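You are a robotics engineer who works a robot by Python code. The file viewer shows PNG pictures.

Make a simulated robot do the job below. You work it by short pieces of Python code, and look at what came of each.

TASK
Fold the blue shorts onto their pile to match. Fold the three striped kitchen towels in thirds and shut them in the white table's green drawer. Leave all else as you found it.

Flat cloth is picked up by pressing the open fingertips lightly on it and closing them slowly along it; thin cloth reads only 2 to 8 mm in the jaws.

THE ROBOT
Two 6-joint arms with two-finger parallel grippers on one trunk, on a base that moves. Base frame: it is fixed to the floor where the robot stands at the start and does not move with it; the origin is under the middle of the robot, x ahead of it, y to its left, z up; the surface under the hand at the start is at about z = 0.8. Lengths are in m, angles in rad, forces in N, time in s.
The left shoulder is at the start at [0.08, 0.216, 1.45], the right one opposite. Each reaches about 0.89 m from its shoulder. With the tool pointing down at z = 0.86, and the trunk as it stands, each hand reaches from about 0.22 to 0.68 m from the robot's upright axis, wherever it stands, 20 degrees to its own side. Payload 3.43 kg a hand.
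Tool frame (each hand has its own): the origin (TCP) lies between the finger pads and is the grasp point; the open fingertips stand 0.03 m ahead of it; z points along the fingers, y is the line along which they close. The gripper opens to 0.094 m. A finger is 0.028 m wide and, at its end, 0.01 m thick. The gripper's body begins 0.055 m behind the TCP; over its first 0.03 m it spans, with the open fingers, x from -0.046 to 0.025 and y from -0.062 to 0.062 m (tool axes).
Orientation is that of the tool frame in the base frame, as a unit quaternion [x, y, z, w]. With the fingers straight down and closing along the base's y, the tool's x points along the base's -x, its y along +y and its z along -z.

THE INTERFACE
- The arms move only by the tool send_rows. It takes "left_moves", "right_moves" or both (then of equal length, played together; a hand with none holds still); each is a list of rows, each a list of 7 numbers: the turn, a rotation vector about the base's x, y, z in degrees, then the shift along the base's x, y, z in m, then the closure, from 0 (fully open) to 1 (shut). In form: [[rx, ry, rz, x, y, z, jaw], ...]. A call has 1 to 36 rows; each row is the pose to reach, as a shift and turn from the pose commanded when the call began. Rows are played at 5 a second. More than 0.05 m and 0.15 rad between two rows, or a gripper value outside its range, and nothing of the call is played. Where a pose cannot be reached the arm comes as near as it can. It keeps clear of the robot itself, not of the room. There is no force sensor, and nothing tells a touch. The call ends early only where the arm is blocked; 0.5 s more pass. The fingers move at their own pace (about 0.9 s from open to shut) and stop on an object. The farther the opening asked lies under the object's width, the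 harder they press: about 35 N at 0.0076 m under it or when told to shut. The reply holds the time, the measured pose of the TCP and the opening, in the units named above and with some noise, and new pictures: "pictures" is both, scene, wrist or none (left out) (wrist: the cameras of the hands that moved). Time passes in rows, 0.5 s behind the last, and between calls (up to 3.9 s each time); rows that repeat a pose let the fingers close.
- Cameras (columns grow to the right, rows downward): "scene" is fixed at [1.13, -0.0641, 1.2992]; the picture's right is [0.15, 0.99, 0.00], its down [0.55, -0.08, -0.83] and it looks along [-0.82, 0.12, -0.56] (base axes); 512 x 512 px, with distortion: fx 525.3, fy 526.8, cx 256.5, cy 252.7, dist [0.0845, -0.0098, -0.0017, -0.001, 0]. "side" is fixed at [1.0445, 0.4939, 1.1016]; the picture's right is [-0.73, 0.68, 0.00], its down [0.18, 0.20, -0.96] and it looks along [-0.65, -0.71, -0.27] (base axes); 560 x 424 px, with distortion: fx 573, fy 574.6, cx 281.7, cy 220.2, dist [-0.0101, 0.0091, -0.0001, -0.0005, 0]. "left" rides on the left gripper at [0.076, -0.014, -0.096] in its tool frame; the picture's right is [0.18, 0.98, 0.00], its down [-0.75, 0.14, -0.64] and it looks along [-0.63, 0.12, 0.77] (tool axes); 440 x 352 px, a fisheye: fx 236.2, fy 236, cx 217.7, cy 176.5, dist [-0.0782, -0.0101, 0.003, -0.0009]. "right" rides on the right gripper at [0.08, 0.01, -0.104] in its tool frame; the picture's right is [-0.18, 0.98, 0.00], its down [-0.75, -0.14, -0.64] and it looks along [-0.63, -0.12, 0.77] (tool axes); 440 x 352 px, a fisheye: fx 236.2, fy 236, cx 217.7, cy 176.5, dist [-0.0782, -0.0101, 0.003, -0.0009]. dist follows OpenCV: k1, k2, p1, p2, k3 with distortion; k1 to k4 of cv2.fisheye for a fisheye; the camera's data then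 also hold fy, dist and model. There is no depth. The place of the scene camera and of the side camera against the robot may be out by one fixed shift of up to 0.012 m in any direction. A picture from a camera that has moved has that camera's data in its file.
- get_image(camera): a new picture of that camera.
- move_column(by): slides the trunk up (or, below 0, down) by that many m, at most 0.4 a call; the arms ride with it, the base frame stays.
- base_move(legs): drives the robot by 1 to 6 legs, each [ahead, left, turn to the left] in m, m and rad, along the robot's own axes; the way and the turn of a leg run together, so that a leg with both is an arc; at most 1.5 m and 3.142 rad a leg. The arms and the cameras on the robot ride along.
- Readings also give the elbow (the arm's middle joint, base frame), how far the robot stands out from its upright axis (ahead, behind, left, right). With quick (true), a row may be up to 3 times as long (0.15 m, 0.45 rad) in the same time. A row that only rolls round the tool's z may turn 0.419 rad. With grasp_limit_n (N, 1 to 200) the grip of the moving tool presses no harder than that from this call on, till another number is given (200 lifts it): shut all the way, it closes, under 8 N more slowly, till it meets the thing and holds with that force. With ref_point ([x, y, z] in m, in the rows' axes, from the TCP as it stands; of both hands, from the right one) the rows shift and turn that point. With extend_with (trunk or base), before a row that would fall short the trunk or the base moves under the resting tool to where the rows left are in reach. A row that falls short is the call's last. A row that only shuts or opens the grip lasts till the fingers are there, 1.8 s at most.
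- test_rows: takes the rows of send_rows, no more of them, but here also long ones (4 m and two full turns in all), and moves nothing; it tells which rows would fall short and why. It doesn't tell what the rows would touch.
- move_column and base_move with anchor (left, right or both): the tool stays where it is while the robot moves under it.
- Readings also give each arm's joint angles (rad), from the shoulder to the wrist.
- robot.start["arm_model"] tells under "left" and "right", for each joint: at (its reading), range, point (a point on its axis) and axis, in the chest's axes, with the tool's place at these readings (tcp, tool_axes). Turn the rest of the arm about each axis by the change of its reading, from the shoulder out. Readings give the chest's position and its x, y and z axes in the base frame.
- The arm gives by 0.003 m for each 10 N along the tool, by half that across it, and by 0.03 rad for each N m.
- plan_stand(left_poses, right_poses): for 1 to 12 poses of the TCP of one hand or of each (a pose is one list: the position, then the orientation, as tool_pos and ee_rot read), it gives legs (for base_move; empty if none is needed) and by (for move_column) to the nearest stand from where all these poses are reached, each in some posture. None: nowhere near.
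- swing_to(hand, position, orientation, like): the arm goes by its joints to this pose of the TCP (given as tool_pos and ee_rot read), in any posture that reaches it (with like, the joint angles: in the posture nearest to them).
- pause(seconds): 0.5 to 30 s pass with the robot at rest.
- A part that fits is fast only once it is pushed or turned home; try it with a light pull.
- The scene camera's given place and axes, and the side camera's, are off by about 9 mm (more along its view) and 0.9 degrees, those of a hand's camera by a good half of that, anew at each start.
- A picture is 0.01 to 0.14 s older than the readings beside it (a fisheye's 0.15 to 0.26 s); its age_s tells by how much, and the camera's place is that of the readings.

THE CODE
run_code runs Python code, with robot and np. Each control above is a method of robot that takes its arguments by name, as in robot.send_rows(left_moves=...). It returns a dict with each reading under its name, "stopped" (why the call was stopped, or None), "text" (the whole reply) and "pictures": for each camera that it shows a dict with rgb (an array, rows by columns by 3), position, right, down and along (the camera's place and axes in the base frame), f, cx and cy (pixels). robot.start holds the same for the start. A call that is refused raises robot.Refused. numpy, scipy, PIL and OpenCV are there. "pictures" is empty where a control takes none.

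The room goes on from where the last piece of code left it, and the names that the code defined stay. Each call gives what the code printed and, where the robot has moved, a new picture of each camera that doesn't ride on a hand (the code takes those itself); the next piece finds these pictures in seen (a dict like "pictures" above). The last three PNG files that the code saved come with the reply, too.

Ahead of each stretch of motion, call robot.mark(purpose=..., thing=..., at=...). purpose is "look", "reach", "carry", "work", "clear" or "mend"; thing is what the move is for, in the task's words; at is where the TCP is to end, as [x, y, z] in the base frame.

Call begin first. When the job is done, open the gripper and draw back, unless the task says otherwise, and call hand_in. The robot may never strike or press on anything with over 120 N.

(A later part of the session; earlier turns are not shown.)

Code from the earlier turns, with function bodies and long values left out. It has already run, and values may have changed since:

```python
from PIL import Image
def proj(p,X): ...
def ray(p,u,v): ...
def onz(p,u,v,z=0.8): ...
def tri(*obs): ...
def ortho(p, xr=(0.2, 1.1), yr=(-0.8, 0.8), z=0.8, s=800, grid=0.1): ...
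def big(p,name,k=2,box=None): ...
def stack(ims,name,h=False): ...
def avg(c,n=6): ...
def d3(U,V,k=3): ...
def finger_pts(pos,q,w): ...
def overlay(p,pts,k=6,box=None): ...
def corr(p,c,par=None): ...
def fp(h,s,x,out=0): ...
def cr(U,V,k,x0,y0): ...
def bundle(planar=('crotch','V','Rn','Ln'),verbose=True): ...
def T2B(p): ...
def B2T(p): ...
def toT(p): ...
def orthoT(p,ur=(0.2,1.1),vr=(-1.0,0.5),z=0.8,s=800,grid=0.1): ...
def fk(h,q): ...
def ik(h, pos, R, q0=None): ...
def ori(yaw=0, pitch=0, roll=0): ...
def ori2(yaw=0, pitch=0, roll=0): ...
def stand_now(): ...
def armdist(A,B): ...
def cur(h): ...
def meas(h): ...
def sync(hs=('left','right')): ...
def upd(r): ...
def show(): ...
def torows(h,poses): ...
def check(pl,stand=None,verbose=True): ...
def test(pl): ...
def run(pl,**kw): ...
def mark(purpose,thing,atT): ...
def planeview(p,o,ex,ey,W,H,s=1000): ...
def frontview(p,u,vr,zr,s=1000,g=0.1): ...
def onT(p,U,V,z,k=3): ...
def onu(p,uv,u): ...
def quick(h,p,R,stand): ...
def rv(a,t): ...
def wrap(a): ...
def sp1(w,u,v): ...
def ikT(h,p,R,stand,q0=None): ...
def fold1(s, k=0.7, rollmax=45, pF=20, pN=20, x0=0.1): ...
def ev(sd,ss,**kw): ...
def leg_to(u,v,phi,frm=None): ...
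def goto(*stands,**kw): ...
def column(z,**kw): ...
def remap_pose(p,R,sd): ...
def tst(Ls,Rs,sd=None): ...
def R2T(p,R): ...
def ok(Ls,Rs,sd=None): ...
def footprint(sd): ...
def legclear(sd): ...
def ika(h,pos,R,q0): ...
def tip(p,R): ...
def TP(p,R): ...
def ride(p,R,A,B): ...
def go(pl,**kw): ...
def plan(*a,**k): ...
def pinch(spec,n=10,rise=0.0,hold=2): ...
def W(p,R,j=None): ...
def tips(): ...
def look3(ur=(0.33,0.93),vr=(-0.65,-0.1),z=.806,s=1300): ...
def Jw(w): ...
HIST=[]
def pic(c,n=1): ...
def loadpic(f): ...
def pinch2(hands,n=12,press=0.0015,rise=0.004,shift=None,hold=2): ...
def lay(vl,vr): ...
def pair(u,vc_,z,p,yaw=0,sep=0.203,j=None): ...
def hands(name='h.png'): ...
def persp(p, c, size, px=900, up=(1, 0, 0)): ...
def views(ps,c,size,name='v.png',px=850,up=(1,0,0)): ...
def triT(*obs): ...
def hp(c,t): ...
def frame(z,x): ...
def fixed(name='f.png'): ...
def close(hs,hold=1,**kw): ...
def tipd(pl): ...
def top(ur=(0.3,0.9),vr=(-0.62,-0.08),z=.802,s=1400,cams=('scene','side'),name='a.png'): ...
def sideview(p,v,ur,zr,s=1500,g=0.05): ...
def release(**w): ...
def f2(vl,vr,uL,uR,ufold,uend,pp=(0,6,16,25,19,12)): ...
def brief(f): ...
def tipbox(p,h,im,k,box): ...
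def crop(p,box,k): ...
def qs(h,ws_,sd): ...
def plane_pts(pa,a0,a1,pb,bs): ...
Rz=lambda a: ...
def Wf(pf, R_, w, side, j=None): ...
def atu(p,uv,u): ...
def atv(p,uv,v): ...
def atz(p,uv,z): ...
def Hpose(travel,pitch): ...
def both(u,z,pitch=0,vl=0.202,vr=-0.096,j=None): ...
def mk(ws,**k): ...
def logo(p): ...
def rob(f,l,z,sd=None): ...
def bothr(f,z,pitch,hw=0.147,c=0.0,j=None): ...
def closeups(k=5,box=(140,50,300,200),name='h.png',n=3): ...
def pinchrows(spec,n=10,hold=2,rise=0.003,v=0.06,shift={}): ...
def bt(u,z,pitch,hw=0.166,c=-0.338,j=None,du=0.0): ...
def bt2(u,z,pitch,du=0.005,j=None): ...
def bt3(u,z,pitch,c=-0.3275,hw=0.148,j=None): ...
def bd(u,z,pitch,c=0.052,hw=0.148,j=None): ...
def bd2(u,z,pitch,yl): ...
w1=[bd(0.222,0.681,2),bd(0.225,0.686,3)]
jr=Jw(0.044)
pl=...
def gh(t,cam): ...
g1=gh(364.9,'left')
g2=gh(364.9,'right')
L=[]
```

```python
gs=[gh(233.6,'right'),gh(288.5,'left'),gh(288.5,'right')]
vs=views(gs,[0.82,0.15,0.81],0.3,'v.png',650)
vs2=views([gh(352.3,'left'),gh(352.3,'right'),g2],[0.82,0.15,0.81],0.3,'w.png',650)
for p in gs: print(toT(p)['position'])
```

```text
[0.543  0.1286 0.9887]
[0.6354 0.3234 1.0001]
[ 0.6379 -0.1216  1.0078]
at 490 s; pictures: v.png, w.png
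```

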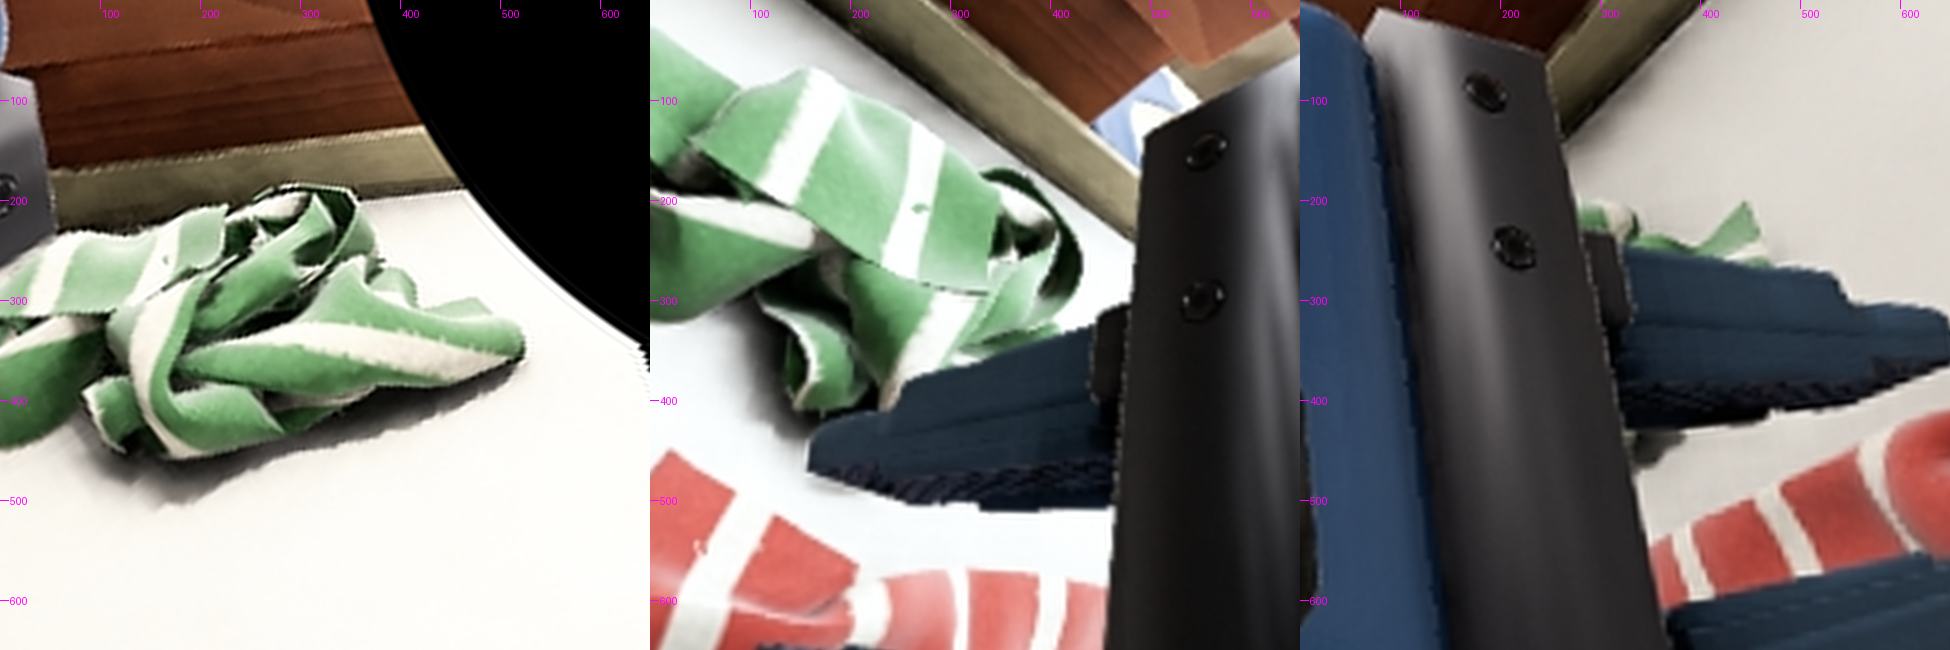

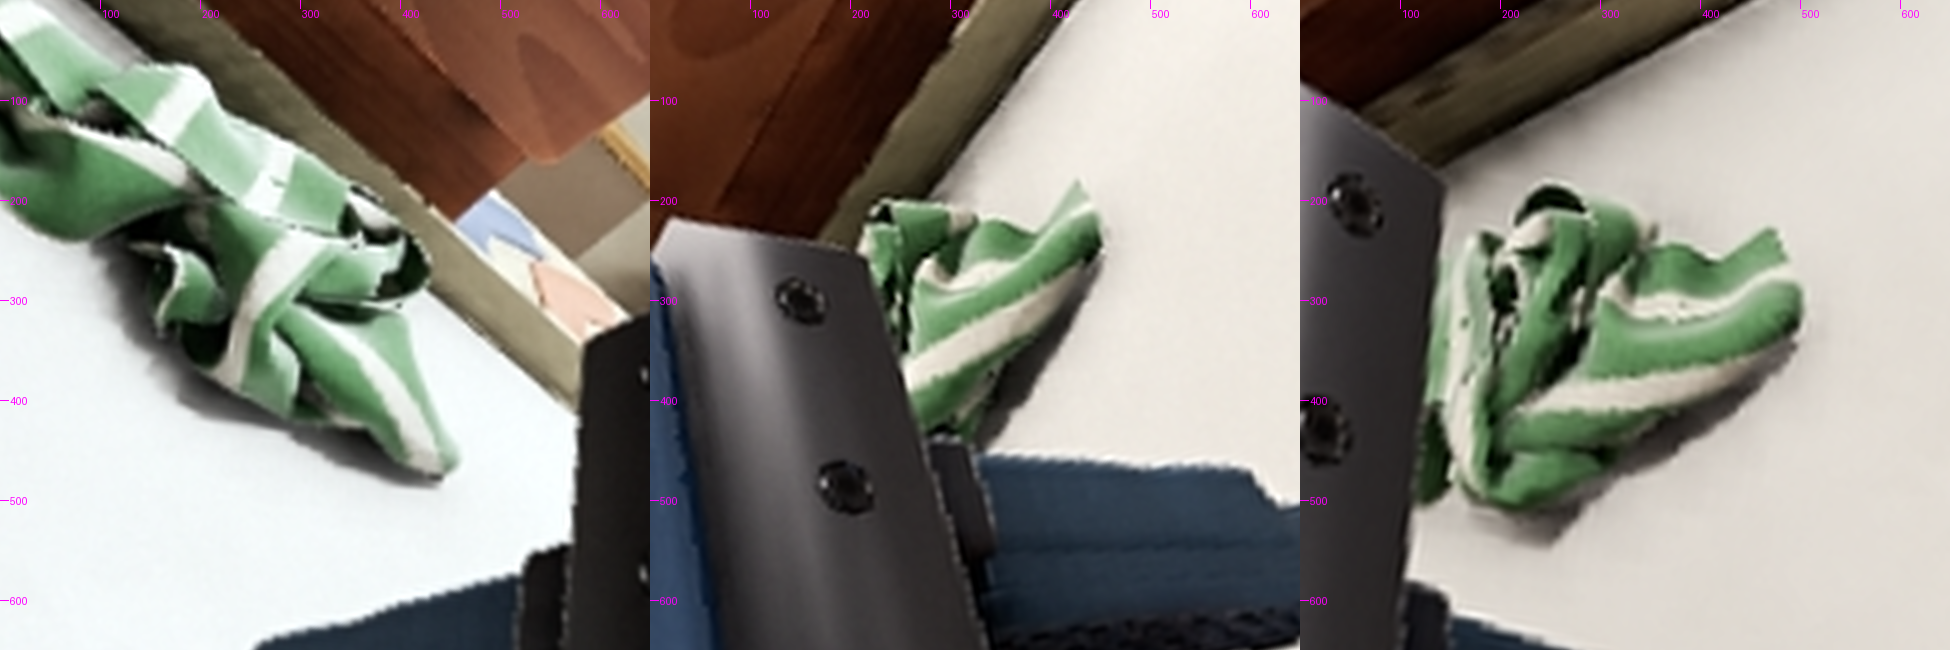

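```python
print(triT((vs[0],477,297),(vs[2],447,202),(vs2[1],428,180),(vs2[2],478,228)))
for sd in ([0.128,-0.41,-30,1.28],[0.128,-0.41,-25,1.27],[0.128,-0.41,-20,1.25],[0.128,-0.41,-15,1.22]):
    sd=np.array(sd,float)
    Lw=[W([0.828,0.085,0.86],ori(0,0)),W([0.828,0.085,0.80],ori(0,0))]
    print(sd,round(legclear(sd[:3]),3),tst([a[:2] for a in Lw],None,sd)[:200]); qs('left',Lw,sd)
sd=stand_now()
Rwait=W(rob(0.46,-0.13,1.12),Rz(sd[2]+35)*ori(0,68),Jw(0.028))
pl=plan(R=[Rwait]); test(pl); check(pl)
```

```text
(array([0.8473, 0.0738, 0.8014]), [0.0023, 0.0007, 0.0031, 0.0029])
[  0.128  -0.41  -30.      1.28 ] 0.166 every row is in reach
left [0.828 0.085 0.86 ] [ 1.11  0.91  0.    0.8  -0.   -1.71 -0.59] 0.0 elbow [ 0.56 -0.09  1.09]
left [0.828 0.085 0.8  ] [ 1.11  0.94  0.    0.55 -0.   -1.49 -0.59] 0.0 elbow [ 0.57 -0.09  1.1 ]
[  0.128  -0.41  -25.      1.27 ] 0.159 every row is in reach
left [0.828 0.085 0.86 ] [ 0.99  0.93  0.    0.8  -0.   -1.73 -0.56] 0.0 elbow [ 0.56 -0.08  1.08]
left [0.828 0.085 0.8  ] [ 0.99  0.95  0.    0.56 -0.   -1.51 -0.56] 0.0 elbow [ 0.56 -0.08  1.09]
[  0.128  -0.41  -20.      1.25 ] 0.16 every row is in reach
left [0.828 0.085 0.86 ] [ 0.87  0.96  0.    0.79 -0.   -1.76 -0.53] 0.0 elbow [ 0.55 -0.07  1.07]
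left [0.828 0.085 0.8  ] [ 0.87  0.97  0.    0.58 -0.   -1.56 -0.53] 0.0 elbow [ 0.55 -0.07  1.08]
[  0.128  -0.41  -15.      1.22 ] 0.166 every row is in reach
left [0.828 0.085 0.86 ] [ 0.76  1.01  0.    0.78 -0.   -1.8  -0.5 ] 0.0 elbow [ 0.55 -0.07  1.06]
left [0.828 0.085 0.8  ] [ 0.76  1.01  0.    0.61 -0.   -1.61 -0.5 ] 0.0 elbow [ 0.55 -0.07  1.06]
every row is in reach
rows 15 ik err [0. 0.] at [0 0] arm dist 0.297 at 0 elbow z 1.096 dq 0.08 
  end q {'left': array([-0.08, -0.13,  0.  ,  1.9 , -0.01, -1.69, -1.49]), 'right': array([ 0.19, -0.38,  0.  ,  2.38,  0.83, -1.13, -0.81])}
at 490 s; pictures: scene, side
```

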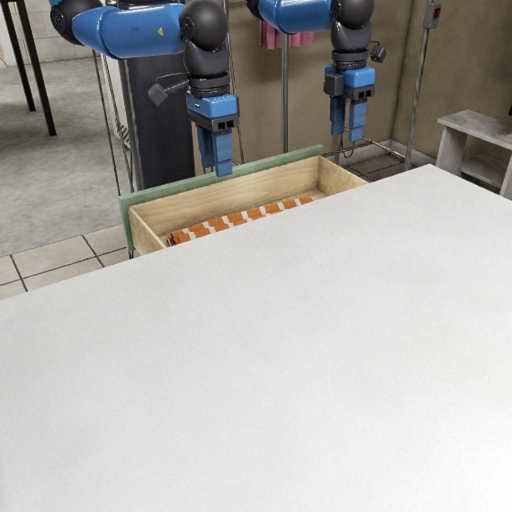

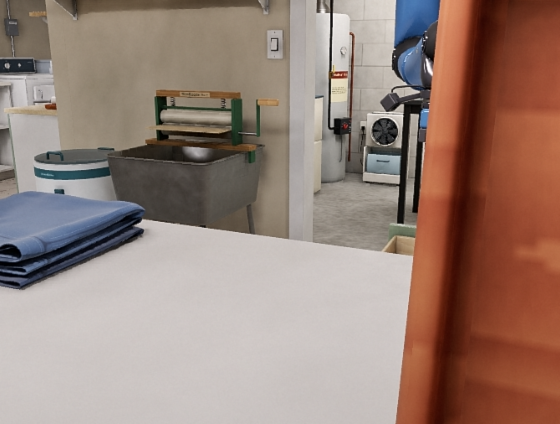

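```python
mark('reach','green striped towel',[0.833,0.087,0.83])
sd=stand_now()
Rwait=W(rob(0.48,-0.13,1.19),Rz(sd[2]+35)*ori(0,70),Jw(0.028))
pl=plan(R=[Rwait],L=[W(rob(0.46,0.26,1.03),Rz(sd[2])*ori(-40,16),Jw(0.044))],v=0.25,w=0.9); check(pl)
if go(pl):
    goto((-0.166,-0.375,0),(0.128,-0.418,-28)); tips()
    pl=plan(L=[W([0.72,-0.06,1.08],ori(-25,12)),W([0.828,0.08,1.085],ori(0,2))],v=0.25,w=0.8); check(pl)
    if go(pl): tips(); hands('h.png')
```

```text
rows 11 ik err [0. 0.] at [0 0] arm dist 0.299 at 0 elbow z 1.096 dq 0.12 
  end q {'left': array([ 0.14,  0.01,  0.  ,  2.19,  0.04, -1.93, -0.82]), 'right': array([ 0.18, -0.23,  0.  ,  2.48,  0.78, -1.27, -0.62])}
every row is in reach
Traceback (most recent call last):
  File "code205", line 5, in <module>
    if go(pl):
       ~~^^^^
  File "code23", line 4, in go
    if 'every row is in reach' in r['text']: return run(pl,**kw)
                                                    ~~~^^^^^^^^^
  File "code7", line 104, in run
    r=robot.send_rows(**{h+'_moves':torows(h,x[a:a+36]) for h,x in pl.items()},**kw); upd(r)
Refused: row 3 steps farther than a row can; nothing moved
at 490 s; pictures: scene, side
```

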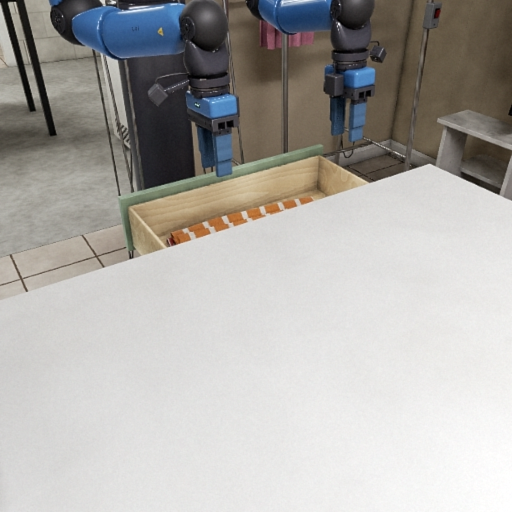

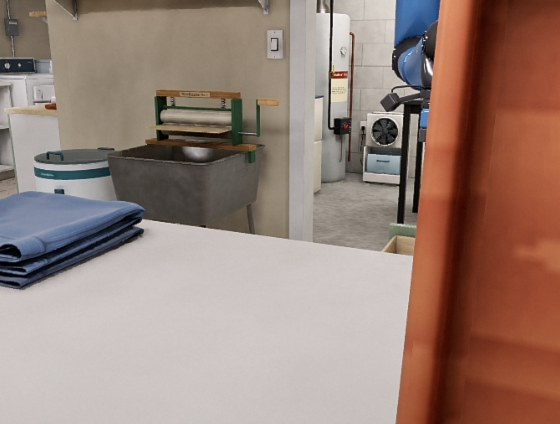

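```python
pl=plan(R=[Rwait],L=[W(rob(0.46,0.26,1.03),Rz(sd[2])*ori(-40,16),Jw(0.044))],v=0.22,w=0.68)
if go(pl):
    goto((-0.166,-0.375,0),(0.128,-0.418,-28)); tips()
    pl=plan(L=[W([0.74,-0.10,1.08],ori(-30,14)),W([0.828,0.08,1.085],ori(0,2))],v=0.22,w=0.68); check(pl)
    if go(pl): tips(); hands('h.png')
```

```text
every row is in reach
t 493.0 stopped None stand [-0.1685  0.0111 -0.3143  1.4601]
left T [0.2842 0.2707 1.0583] err [-0.0005  0.002  -0.0005] rot err 0.4 w 0.0445 q [ 0.14  0.01  0.    2.2   0.05 -1.92 -0.83]
right T [ 0.2873 -0.1359  1.201 ] err [-0.0004  0.0017  0.0007] rot err 0.2 w 0.0281 q [ 0.19 -0.24  0.    2.49  0.78 -1.27 -0.61]
[[0.0035114485025594666, -0.3861048314833868, 0.0054854123645791675], [0.29863236817515915, 0.02969694962650636, -0.4886921905584123]] None
t 498.6 stopped None stand [  0.1313  -0.4222 -27.9882   1.4601]
left T [ 0.6533 -0.4033  1.0591] err [0. 0. 0.] rot err 0.0 w 0.0445 q [ 0.14  0.01  0.    2.19  0.05 -1.92 -0.83]
right T [ 0.4652 -0.7637  1.2011] err [0. 0. 0.] rot err 0.0 w 0.0281 q [ 0.19 -0.24  0.    2.49  0.78 -1.27 -0.61]
left tip [ 0.6606 -0.4074  1.0303] z [ 0.2448 -0.1375 -0.9598] y [0.9077 0.3803 0.177 ]
right tip [ 0.4933 -0.7604  1.1909] z [ 0.9341  0.1102 -0.3397] y [-0.1164  0.9932  0.0021]
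rows 15 ik err [0.0143 0.    ] at [7 0] arm dist 0.417 at 0 elbow z 1.098 dq 0.21 
  end q {'left': array([ 1.08,  0.91,  0.  ,  0.95,  0.02, -1.82, -0.59]), 'right': array([ 0.18, -0.24,  0.  ,  2.49,  0.77, -1.26, -0.61])}
left hand would fall short: row 6, 7, 8, 9, 10, 11, 12 (row 6: joint 5 at its end (1 is at the shoulder); short by 0.042 m and 0.087 rad; another posture of the arm reaches the last pose; with extend_with the robot looks for a place from which the rows are in reach)
rows 15 ik err [0.0143 0.    ] at [7 0] arm dist 0.417 at 0 elbow z 1.098 dq 0.21 
  end q {'left': array([ 1.08,  0.91,  0.  ,  0.95,  0.02, -1.82, -0.59]), 'right': array([ 0.18, -0.24,  0.  ,  2.49,  0.77, -1.26, -0.61])}
NOT RUN
at 499 s; pictures: scene, side
```

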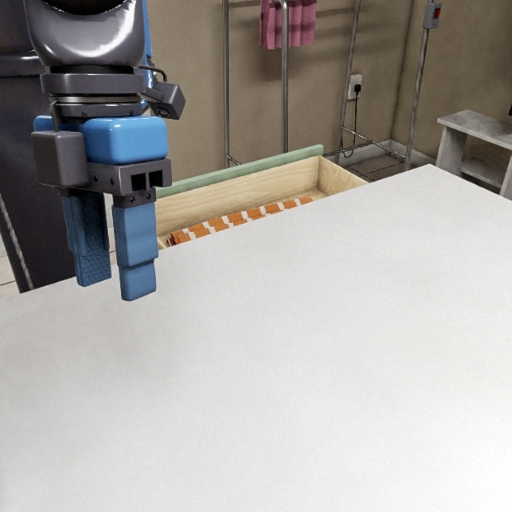

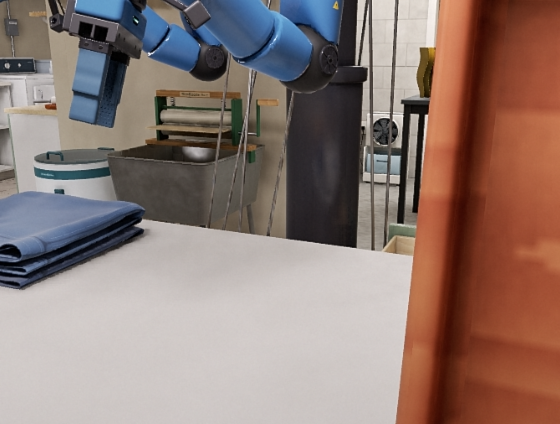

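```python
pl=plan(L=[W([0.78,-0.12,1.035],ori(-30,15,4)),W([0.826,0.075,1.05],ori(0,3))],v=0.22,w=0.68); check(pl)
if go(pl):
    g3=pic('left',3)
    column(1.27); tips(); g4=pic('left',3)
    stack([Image.fromarray(g['rgb']).resize((880,704),Image.LANCZOS) for g in(g3,g4)],'h.png',True)
    vs=views([g3,g4],[0.825,0.11,0.805],0.2,'v.png',850)
```

```text
rows 15 ik err [0. 0.] at [0 0] arm dist 0.417 at 0 elbow z 1.098 dq 0.19 
  end q {'left': array([ 1.08,  0.86,  0.  ,  0.94,  0.03, -1.75, -0.59]), 'right': array([ 0.18, -0.24,  0.  ,  2.49,  0.77, -1.26, -0.61])}
every row is in reach
t 502.0 stopped None stand [  0.1313  -0.4223 -27.9882   1.4601]
left T [0.8246 0.0744 1.0797] err [ 0.0002 -0.0006 -0.0003] rot err 0.4 w 0.0445 q [ 1.08  0.85  0.    0.95  0.03 -1.76 -0.59]
right T [ 0.4664 -0.7646  1.2005] err [ 0.0012 -0.0008 -0.0006] rot err 0.2 w 0.0281 q [ 0.19 -0.24  0.    2.49  0.78 -1.27 -0.61]
t 504.8 stopped None stand [  0.1314  -0.4222 -27.9882   1.2698]
left T [0.8252 0.0744 0.8902] err [0. 0. 0.] rot err 0.0 w 0.0445 q [ 1.08  0.85  0.    0.95  0.03 -1.76 -0.59]
right T [ 0.4661 -0.7647  1.0113] err [0. 0. 0.] rot err 0.0 w 0.0281 q [ 0.19 -0.23  0.    2.49  0.78 -1.27 -0.61]
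left tip [0.8267 0.0743 0.8602] z [ 0.0502 -0.0042 -0.9987] y [ 0.0029  1.     -0.004 ]
right tip [ 0.4942 -0.7614  1.0011] z [ 0.9337  0.1099 -0.3407] y [-0.116   0.9932  0.0024]
at 505 s; pictures: scene, side, h.png, v.png
```

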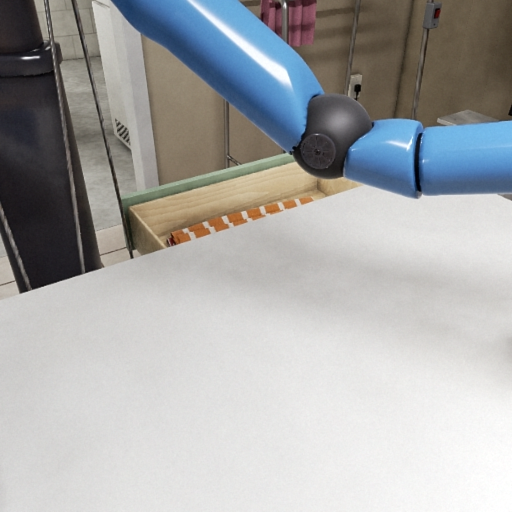

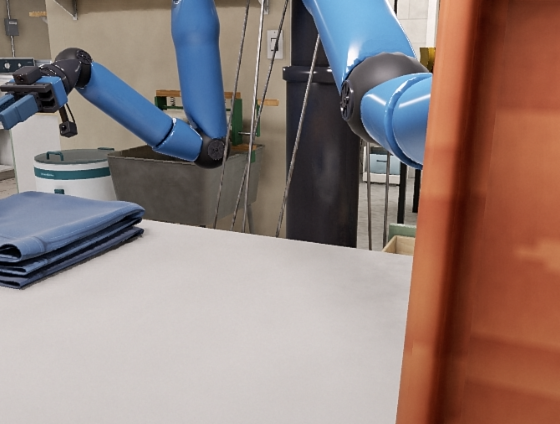

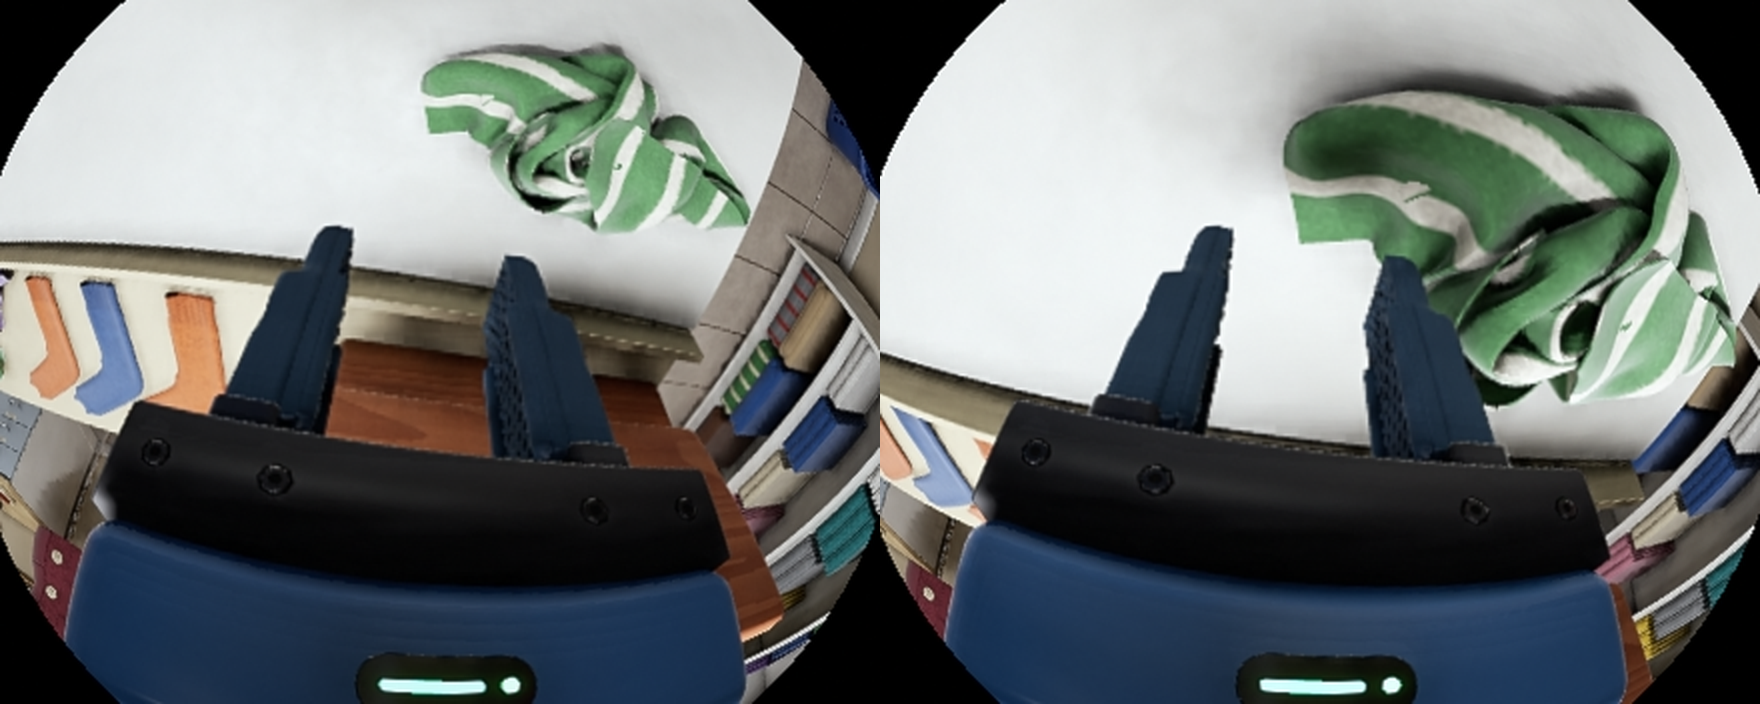

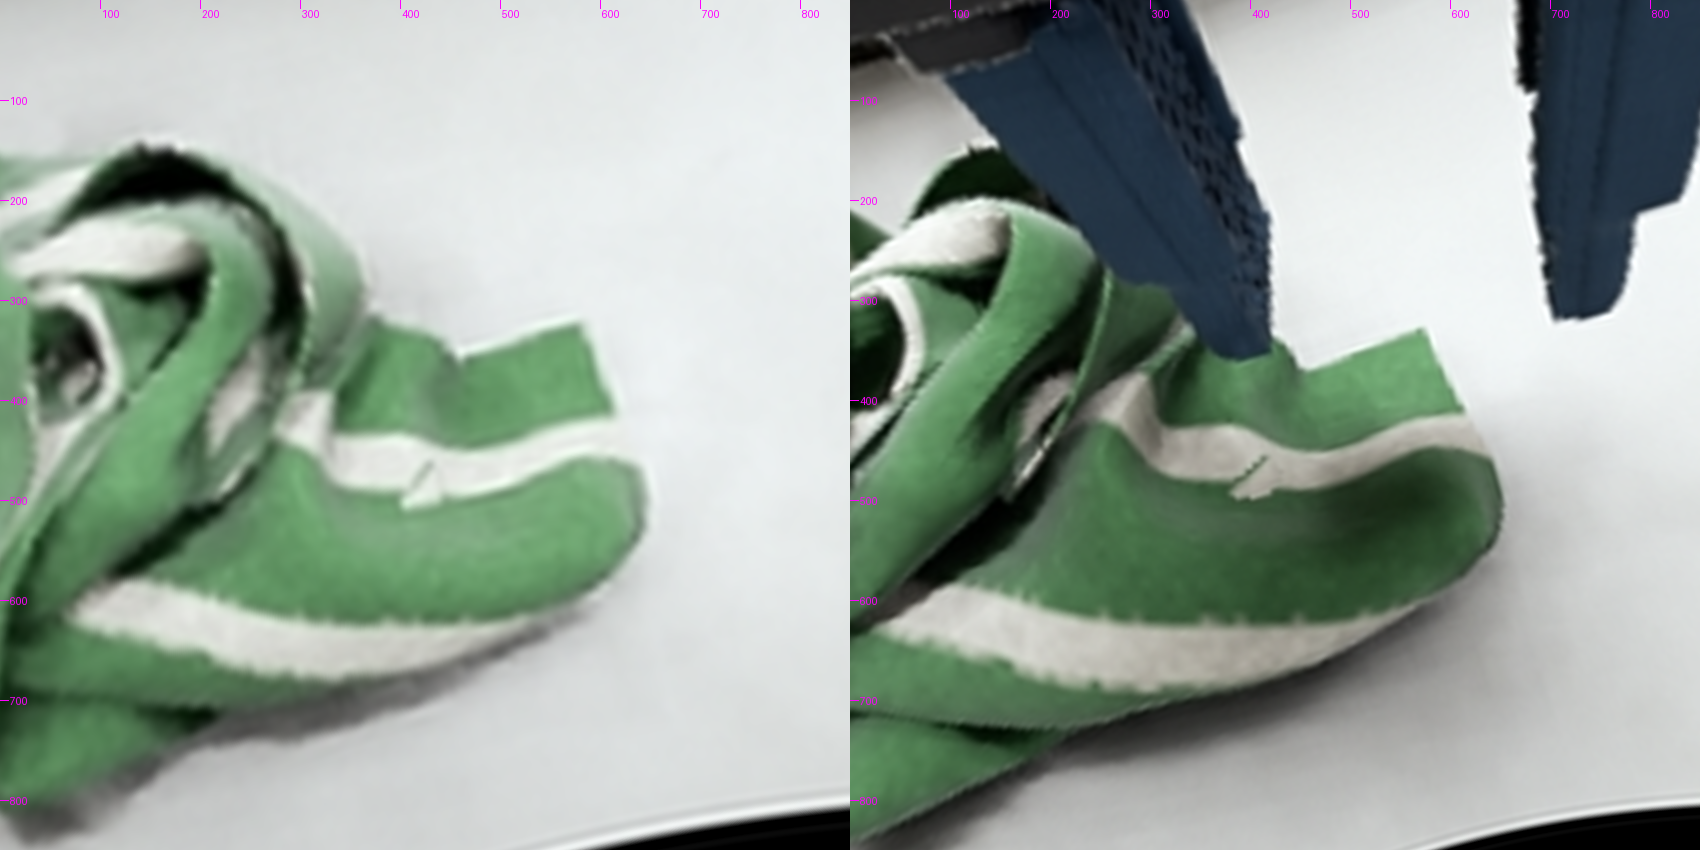

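```python
v4=vs[1]
C=atz(v4,(572,329),0.8025); A1=atz(v4,(455,372),0.8025); S1=atz(v4,(613,412),0.803)
print(C,A1,S1,triT((vs[0],582,322),(v4,572,329)),triT((vs[0],612,415),(v4,613,412)),triT((vs[0],425,500),(v4,402,495)))
dl=(A1-C); dl[2]=0; dl/=np.linalg.norm(dl); ds=(S1-C); ds[2]=0; ds/=np.linalg.norm(ds); print(np.degrees(np.arctan2(dl[1],dl[0])),np.degrees(np.arctan2(ds[1],ds[0])))
im=orthoT(g4,(0.77,0.89),(0.03,0.15),0.8025,7000,0.01); im.save('o.png')
```

```text
[0.847  0.0743 0.8025] [0.8392 0.103  0.8025] [0.8243 0.0667 0.803 ] (array([0.8515, 0.0738, 0.7948]), [0.0009, 0.0009]) (array([0.8288, 0.0665, 0.7925]), [0.0003, 0.0003]) (array([0.8029, 0.1089, 0.823 ]), [0.0017, 0.0017])
105.31236216496892 -161.4758462038866
at 505 s; pictures: o.png
```

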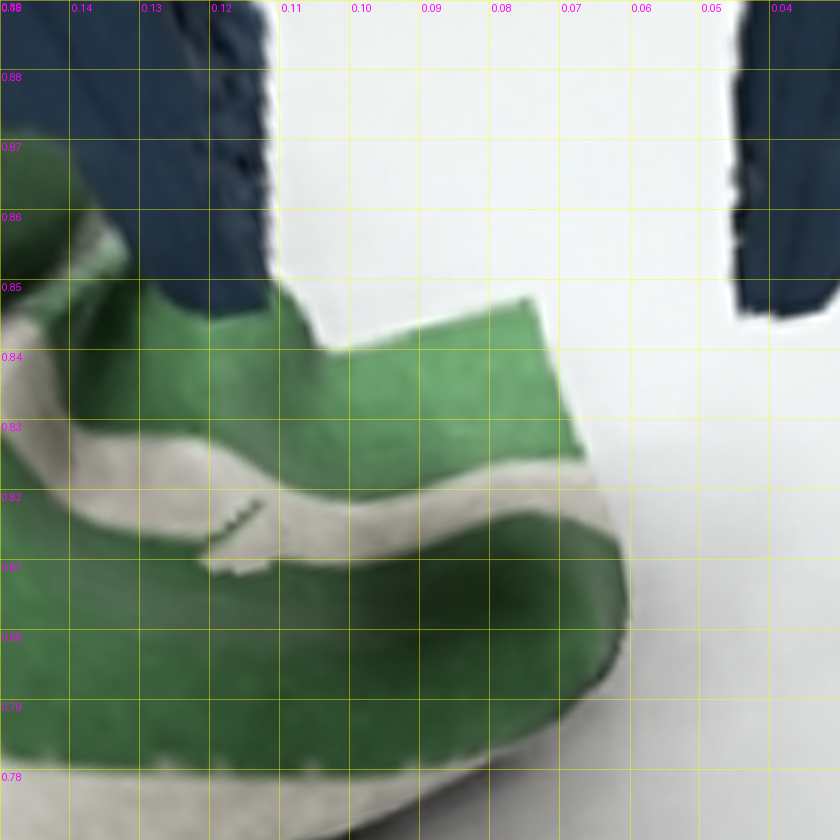

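```python
cen=C+0.008*ds+0.0125*dl; cen[2]=0.8000; print(cen)
RG=Rz(16)*ori(0,0,1.5); print(RG.apply([0,1,0]),RG.apply([0,0,1]))
pl=plan(L=[W(cen+[0,0,0.022],RG,Jw(0.034))],v=0.1)
if go(pl):
    p=pic('left',3); box=(140,50,300,200); im=Image.fromarray(p['rgb']).crop(box).resize((800,750),Image.BICUBIC); i1=tipbox(p,'left',im,5,box)
    stack([i1,orthoT(p,(0.78,0.88),(0.04,0.14),0.8025,7500,0.01)],'h.png',True); tips()
```

```text
[0.8361 0.0838 0.8   ]
[-0.2755  0.9609  0.0262] [-0.0072  0.0252 -0.9997]
every row is in reach
t 506.5 stopped None stand [  0.1314  -0.4222 -27.9882   1.2697]
left T [0.8363 0.0827 0.8517] err [-0.     -0.0004 -0.0003] rot err 0.2 w 0.0346 q [ 1.06  0.95  0.    0.64 -0.02 -1.58 -0.3 ]
right T [ 0.4664 -0.7647  1.0108] err [ 0.0002  0.     -0.0005] rot err 0.1 w 0.0281 q [ 0.19 -0.24  0.    2.49  0.78 -1.27 -0.61]
left tip [0.8362 0.0834 0.8217] z [-0.0046  0.0243 -0.9997] y [-0.2781  0.9602  0.0246]
right tip [ 0.4944 -0.7613  1.0005] z [ 0.9331  0.1102 -0.3422] y [-0.1163  0.9932  0.0029]
at 506 s; pictures: scene, side, h.png
```

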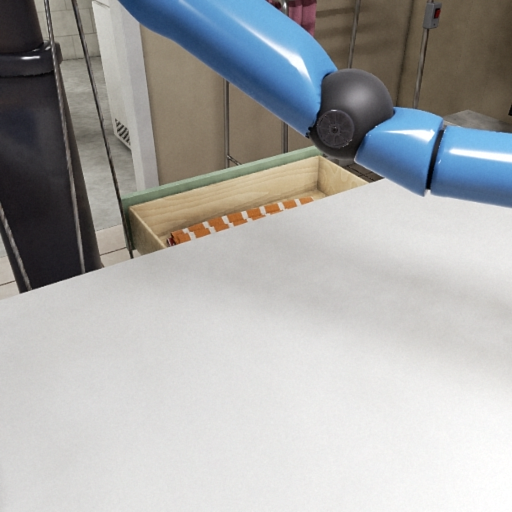

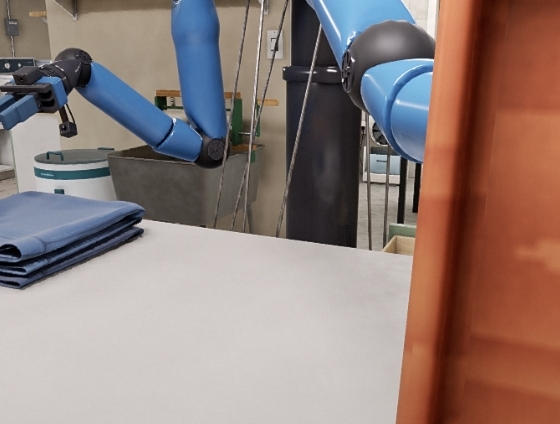

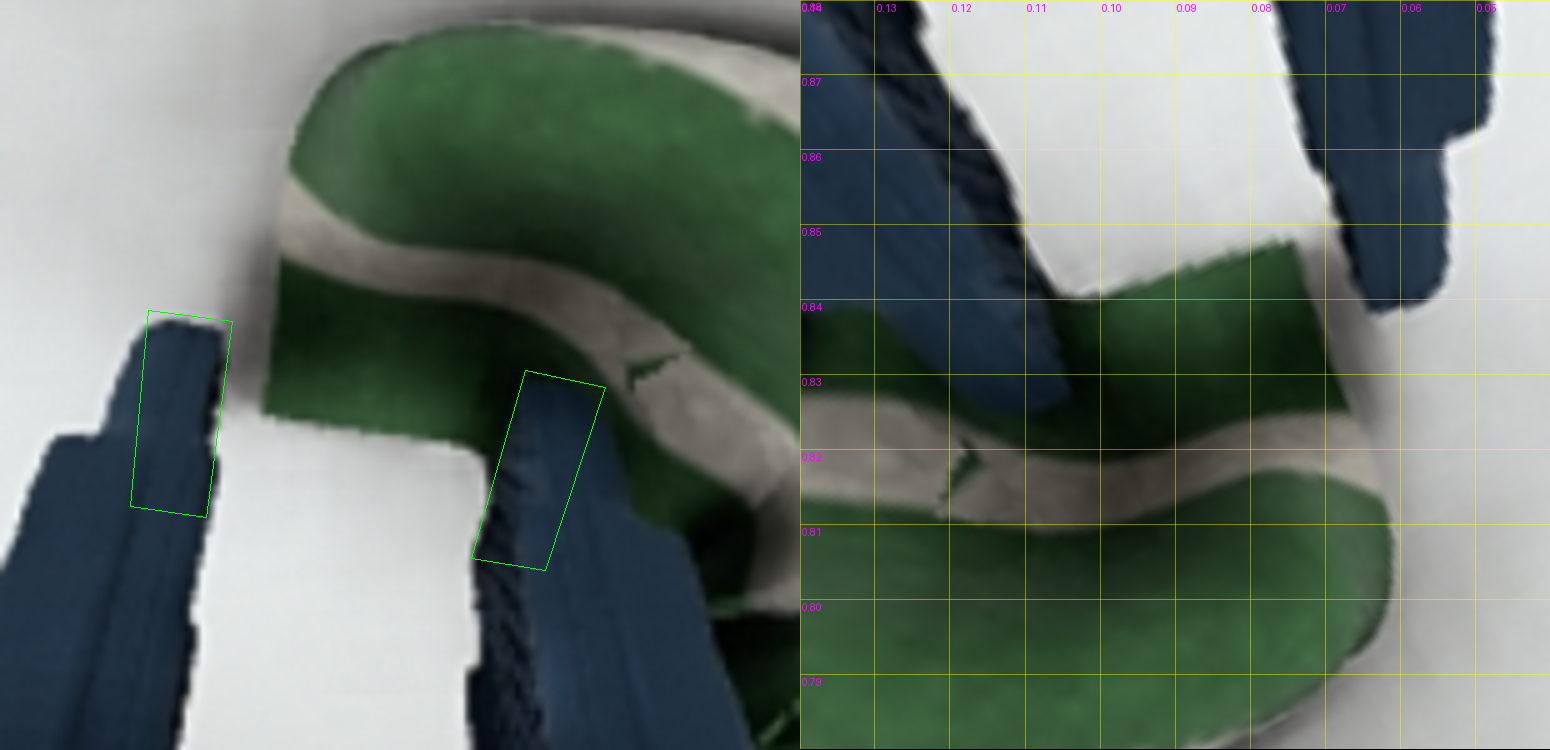

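```python
cen2=cen+0.001*dl+0.001*ds; cen2[2]=0.7997
pl=pinchrows({'left':(cen2,RG)},n=9,shift={'left':0.004*dl})
if go(pl):
    p=pic('left',3); box=(140,50,300,200); im=Image.fromarray(p['rgb']).crop(box).resize((800,750),Image.BICUBIC); tipbox(p,'left',im,5,box).save('h.png'); tips()
```

```text
every row is in reach
t 512.3 stopped None stand [  0.1314  -0.4222 -27.9882   1.2697]
left T [0.8343 0.0875 0.8323] err [ 0.0003 -0.0001 -0.0004] rot err 0.4 w 0.0027 q [ 1.07  0.97  0.    0.52 -0.03 -1.49 -0.3 ]
right T [ 0.4665 -0.7647  1.0106] err [ 0.0003 -0.     -0.0007] rot err 0.1 w 0.0281 q [ 0.19 -0.24  0.    2.49  0.78 -1.27 -0.61]
left tip [0.8342 0.0885 0.8023] z [-0.0061  0.0324 -0.9995] y [-0.2781  0.96    0.0328]
right tip [ 0.4945 -0.7614  1.0003] z [ 0.9331  0.1102 -0.3422] y [-0.1163  0.9932  0.0029]
at 512 s; pictures: scene, side, h.png
```

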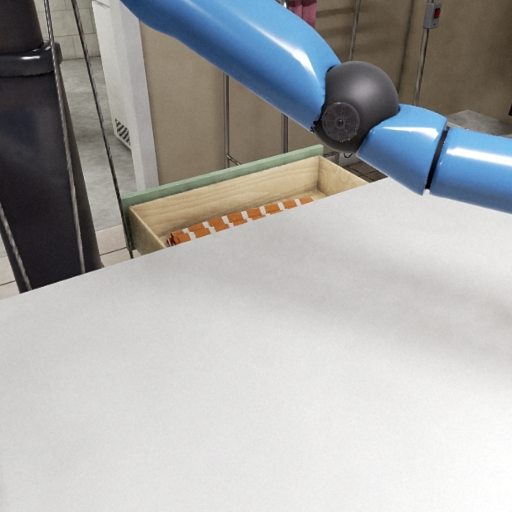

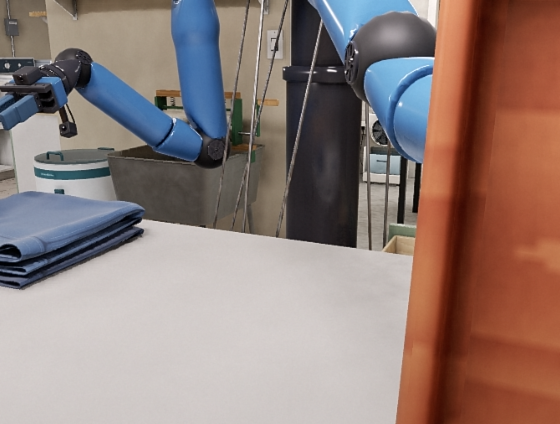

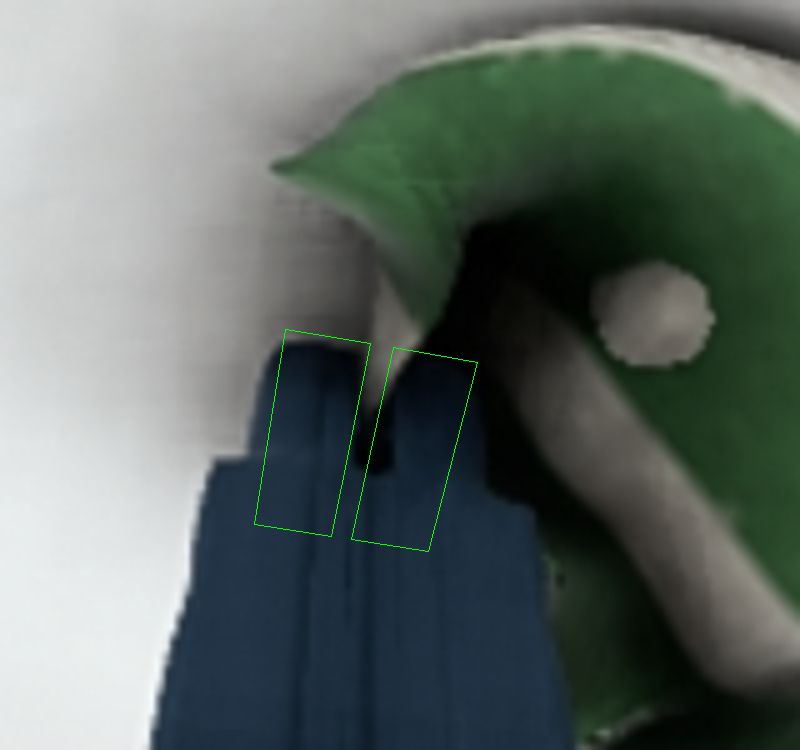

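```python
mark('carry','green striped towel',[0.62,-0.28,1.45])
column(1.50); tips(); p=pic('left',3); big(p,'h.png',3)
```

```text
t 515.6 stopped None stand [  0.1314  -0.4222 -27.9882   1.5009]
left T [0.8343 0.0871 1.0619] err [0. 0. 0.] rot err 0.0 w 0.0027 q [ 1.07  0.97  0.    0.53 -0.03 -1.48 -0.3 ]
right T [ 0.4671 -0.7641  1.2397] err [0. 0. 0.] rot err 0.0 w 0.0281 q [ 0.18 -0.24  0.    2.48  0.78 -1.26 -0.62]
left tip [0.8342 0.0881 1.0319] z [-0.004   0.0343 -0.9994] y [-0.2781  0.96    0.034 ]
right tip [ 0.4951 -0.7608  1.2294] z [ 0.9331  0.1102 -0.3422] y [-0.1163  0.9932  0.0029]
at 516 s; pictures: scene, side, h.png
```

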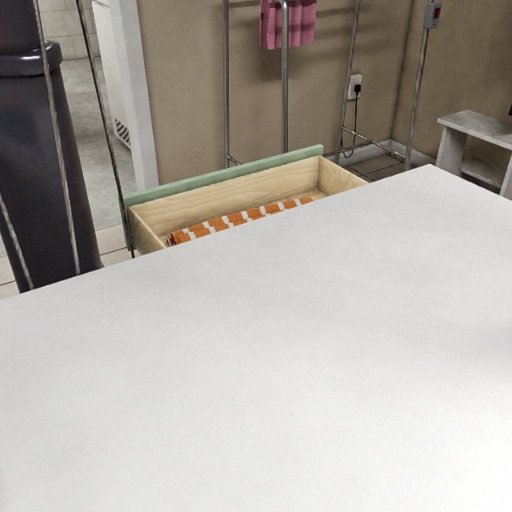

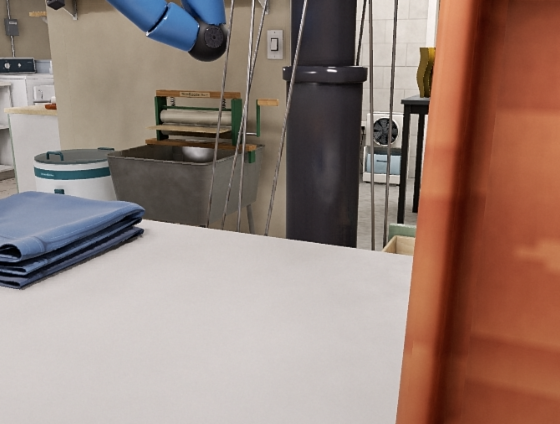

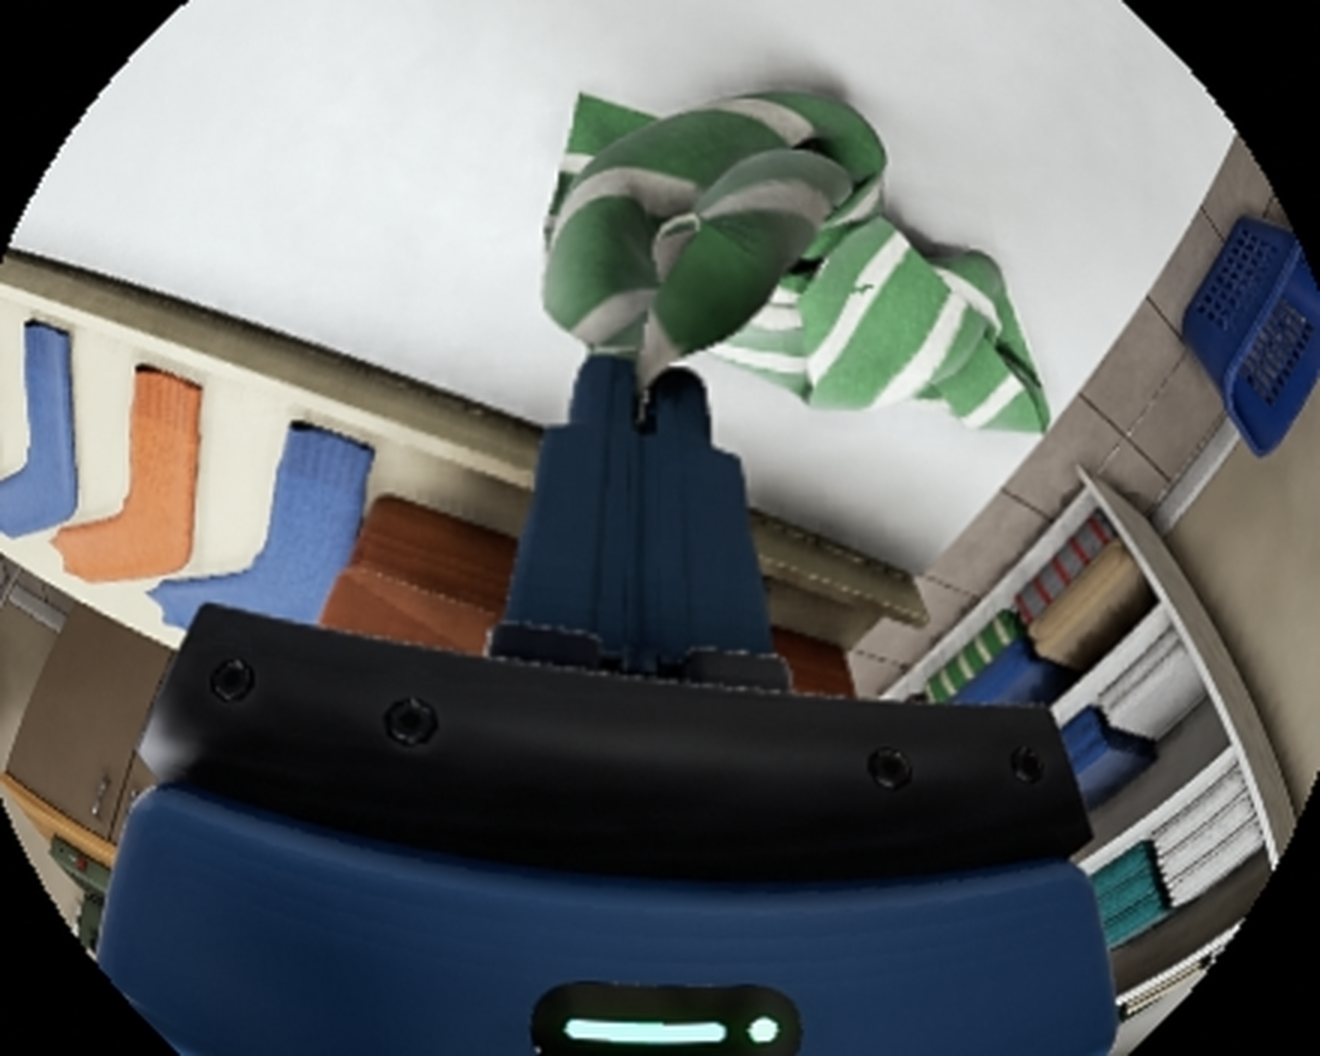

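```python
pl=plan(L=[W([0.84,0.04,1.2],ori(40,20,6)),W([0.84,-0.06,1.36],ori(70,42,6)),W([0.82,-0.165,1.47],ori(90,54))],v=0.2); check(pl)
print(tst([W([0.82,-0.165,1.47],ori(90,54))[:2]],None,np.array([0,-0.42,0,1.5])))
if go(pl):
    goto((0.0,-0.42,0),anchor='left'); tips(); fixed('f.png'); hands('h.png')
```

```text
rows 17 ik err [0.0375 0.    ] at [16  0] arm dist 0.431 at 0 elbow z 1.140 dq 0.23 
  end q {'left': array([ 0.8 ,  0.86,  0.  ,  2.26,  0.3 , -2.17,  1.56]), 'right': array([ 0.17, -0.24,  0.  ,  2.48,  0.77, -1.26, -0.61])}
every row is in reach
left hand would fall short: row 11, 12, 13, 14, 15, 16, 17 (row 11: joint 5 at its end (1 is at the shoulder); short by 0.024 m and 0.07 rad; no clear posture reaches the last pose from here; it does with the base -0.1 m ahead and 0.0 to the left; it does with the tool turned by [0.105, -0.244, 0.0] rad about the base axes; with extend_with the robot looks for a place from which the rows are in reach)
rows 17 ik err [0.0375 0.    ] at [16  0] arm dist 0.431 at 0 elbow z 1.140 dq 0.23 
  end q {'left': array([ 0.8 ,  0.86,  0.  ,  2.26,  0.3 , -2.17,  1.56]), 'right': array([ 0.17, -0.24,  0.  ,  2.48,  0.77, -1.26, -0.61])}
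NOT RUN
at 516 s; pictures: scene, side
```

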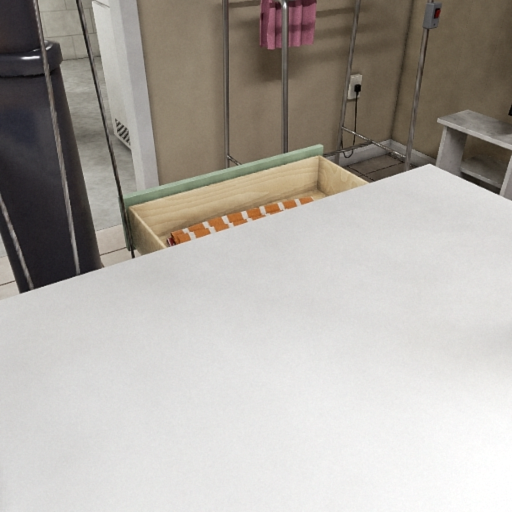

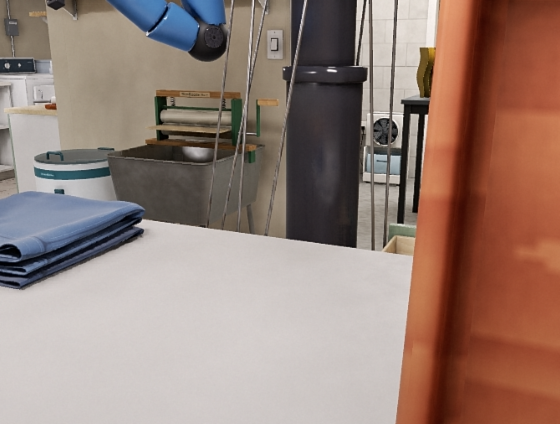

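```python
pl=plan(L=[W([0.84,0.03,1.17],ori(40,18,5)),W([0.84,-0.07,1.30],ori(68,42,4))],v=0.2); check(pl)
t2=tst([W([0.84,-0.07,1.30],ori(68,42,4))[:2],W([0.80,-0.165,1.47],ori(90,54))[:2]],None,np.array([0,-0.42,0,1.5])); print(t2)
if 'every row' in t2 and go(pl):
    r=goto((0.0,-0.42,0),anchor='left')
    pl=plan(L=[W([0.80,-0.165,1.47],ori(90,54))],v=0.18)
    if go(pl): tips(); fixed('f.png'); hands('h.png')
```

```text
rows 13 ik err [0. 0.] at [0 0] arm dist 0.431 at 0 elbow z 1.140 dq 0.22 
  end q {'left': array([ 0.95,  0.58,  0.  ,  2.03,  0.27, -1.9 ,  0.88]), 'right': array([ 0.17, -0.24,  0.  ,  2.48,  0.77, -1.26, -0.61])}
every row is in reach
every row is in reach
t 518.8 stopped None stand [  0.1314  -0.4222 -27.9882   1.501 ]
left T [ 0.8199 -0.0712  1.3224] err [-0.      0.0004  0.0002] rot err 0.4 w 0.0027 q [ 0.95  0.58  0.    2.04  0.28 -1.9   0.88]
right T [ 0.467  -0.7643  1.2404] err [-0.0002 -0.0001  0.0007] rot err 0.2 w 0.0281 q [ 0.18 -0.24  0.    2.49  0.78 -1.26 -0.62]
[[-0.12926948851984457, -0.02992198882499073, 0.4884854123645792]] None
t 523.4 stopped None stand [ 0.0029 -0.4169 -0.0278  1.501 ]
left T [ 0.8223 -0.0742  1.3235] err [0. 0. 0.] rot err 0.0 w 0.0027 q [ 0.2   1.    0.    1.14  0.09 -1.4   0.98]
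right T [ 0.4583 -0.5673  1.2406] err [0. 0. 0.] rot err 0.0 w 0.0281 q [ 0.18 -0.24  0.    2.49  0.78 -1.26 -0.62]
every row is in reach
t 526.3 stopped None stand [ 0.003  -0.4168 -0.0278  1.501 ]
left T [ 0.7762 -0.1644  1.4868] err [ 0.0004  0.0006 -0.0008] rot err 0.3 w 0.0027 q [ 0.08  1.05  0.    1.55  0.06 -1.67  1.53]
right T [ 0.4589 -0.5669  1.2404] err [ 0.0006  0.0004 -0.0002] rot err 0.2 w 0.0281 q [ 0.18 -0.24  0.    2.49  0.78 -1.26 -0.62]
left tip [ 0.8004 -0.1644  1.4691] z [ 0.8064 -0.0002 -0.5914] y [-0.5914  0.0022 -0.8064]
right tip [ 0.4822 -0.5509  1.2301] z [ 0.7738  0.5328 -0.3426] y [-0.5659  0.8244  0.0038]
at 529 s; pictures: scene, side, f.png, h.png
```

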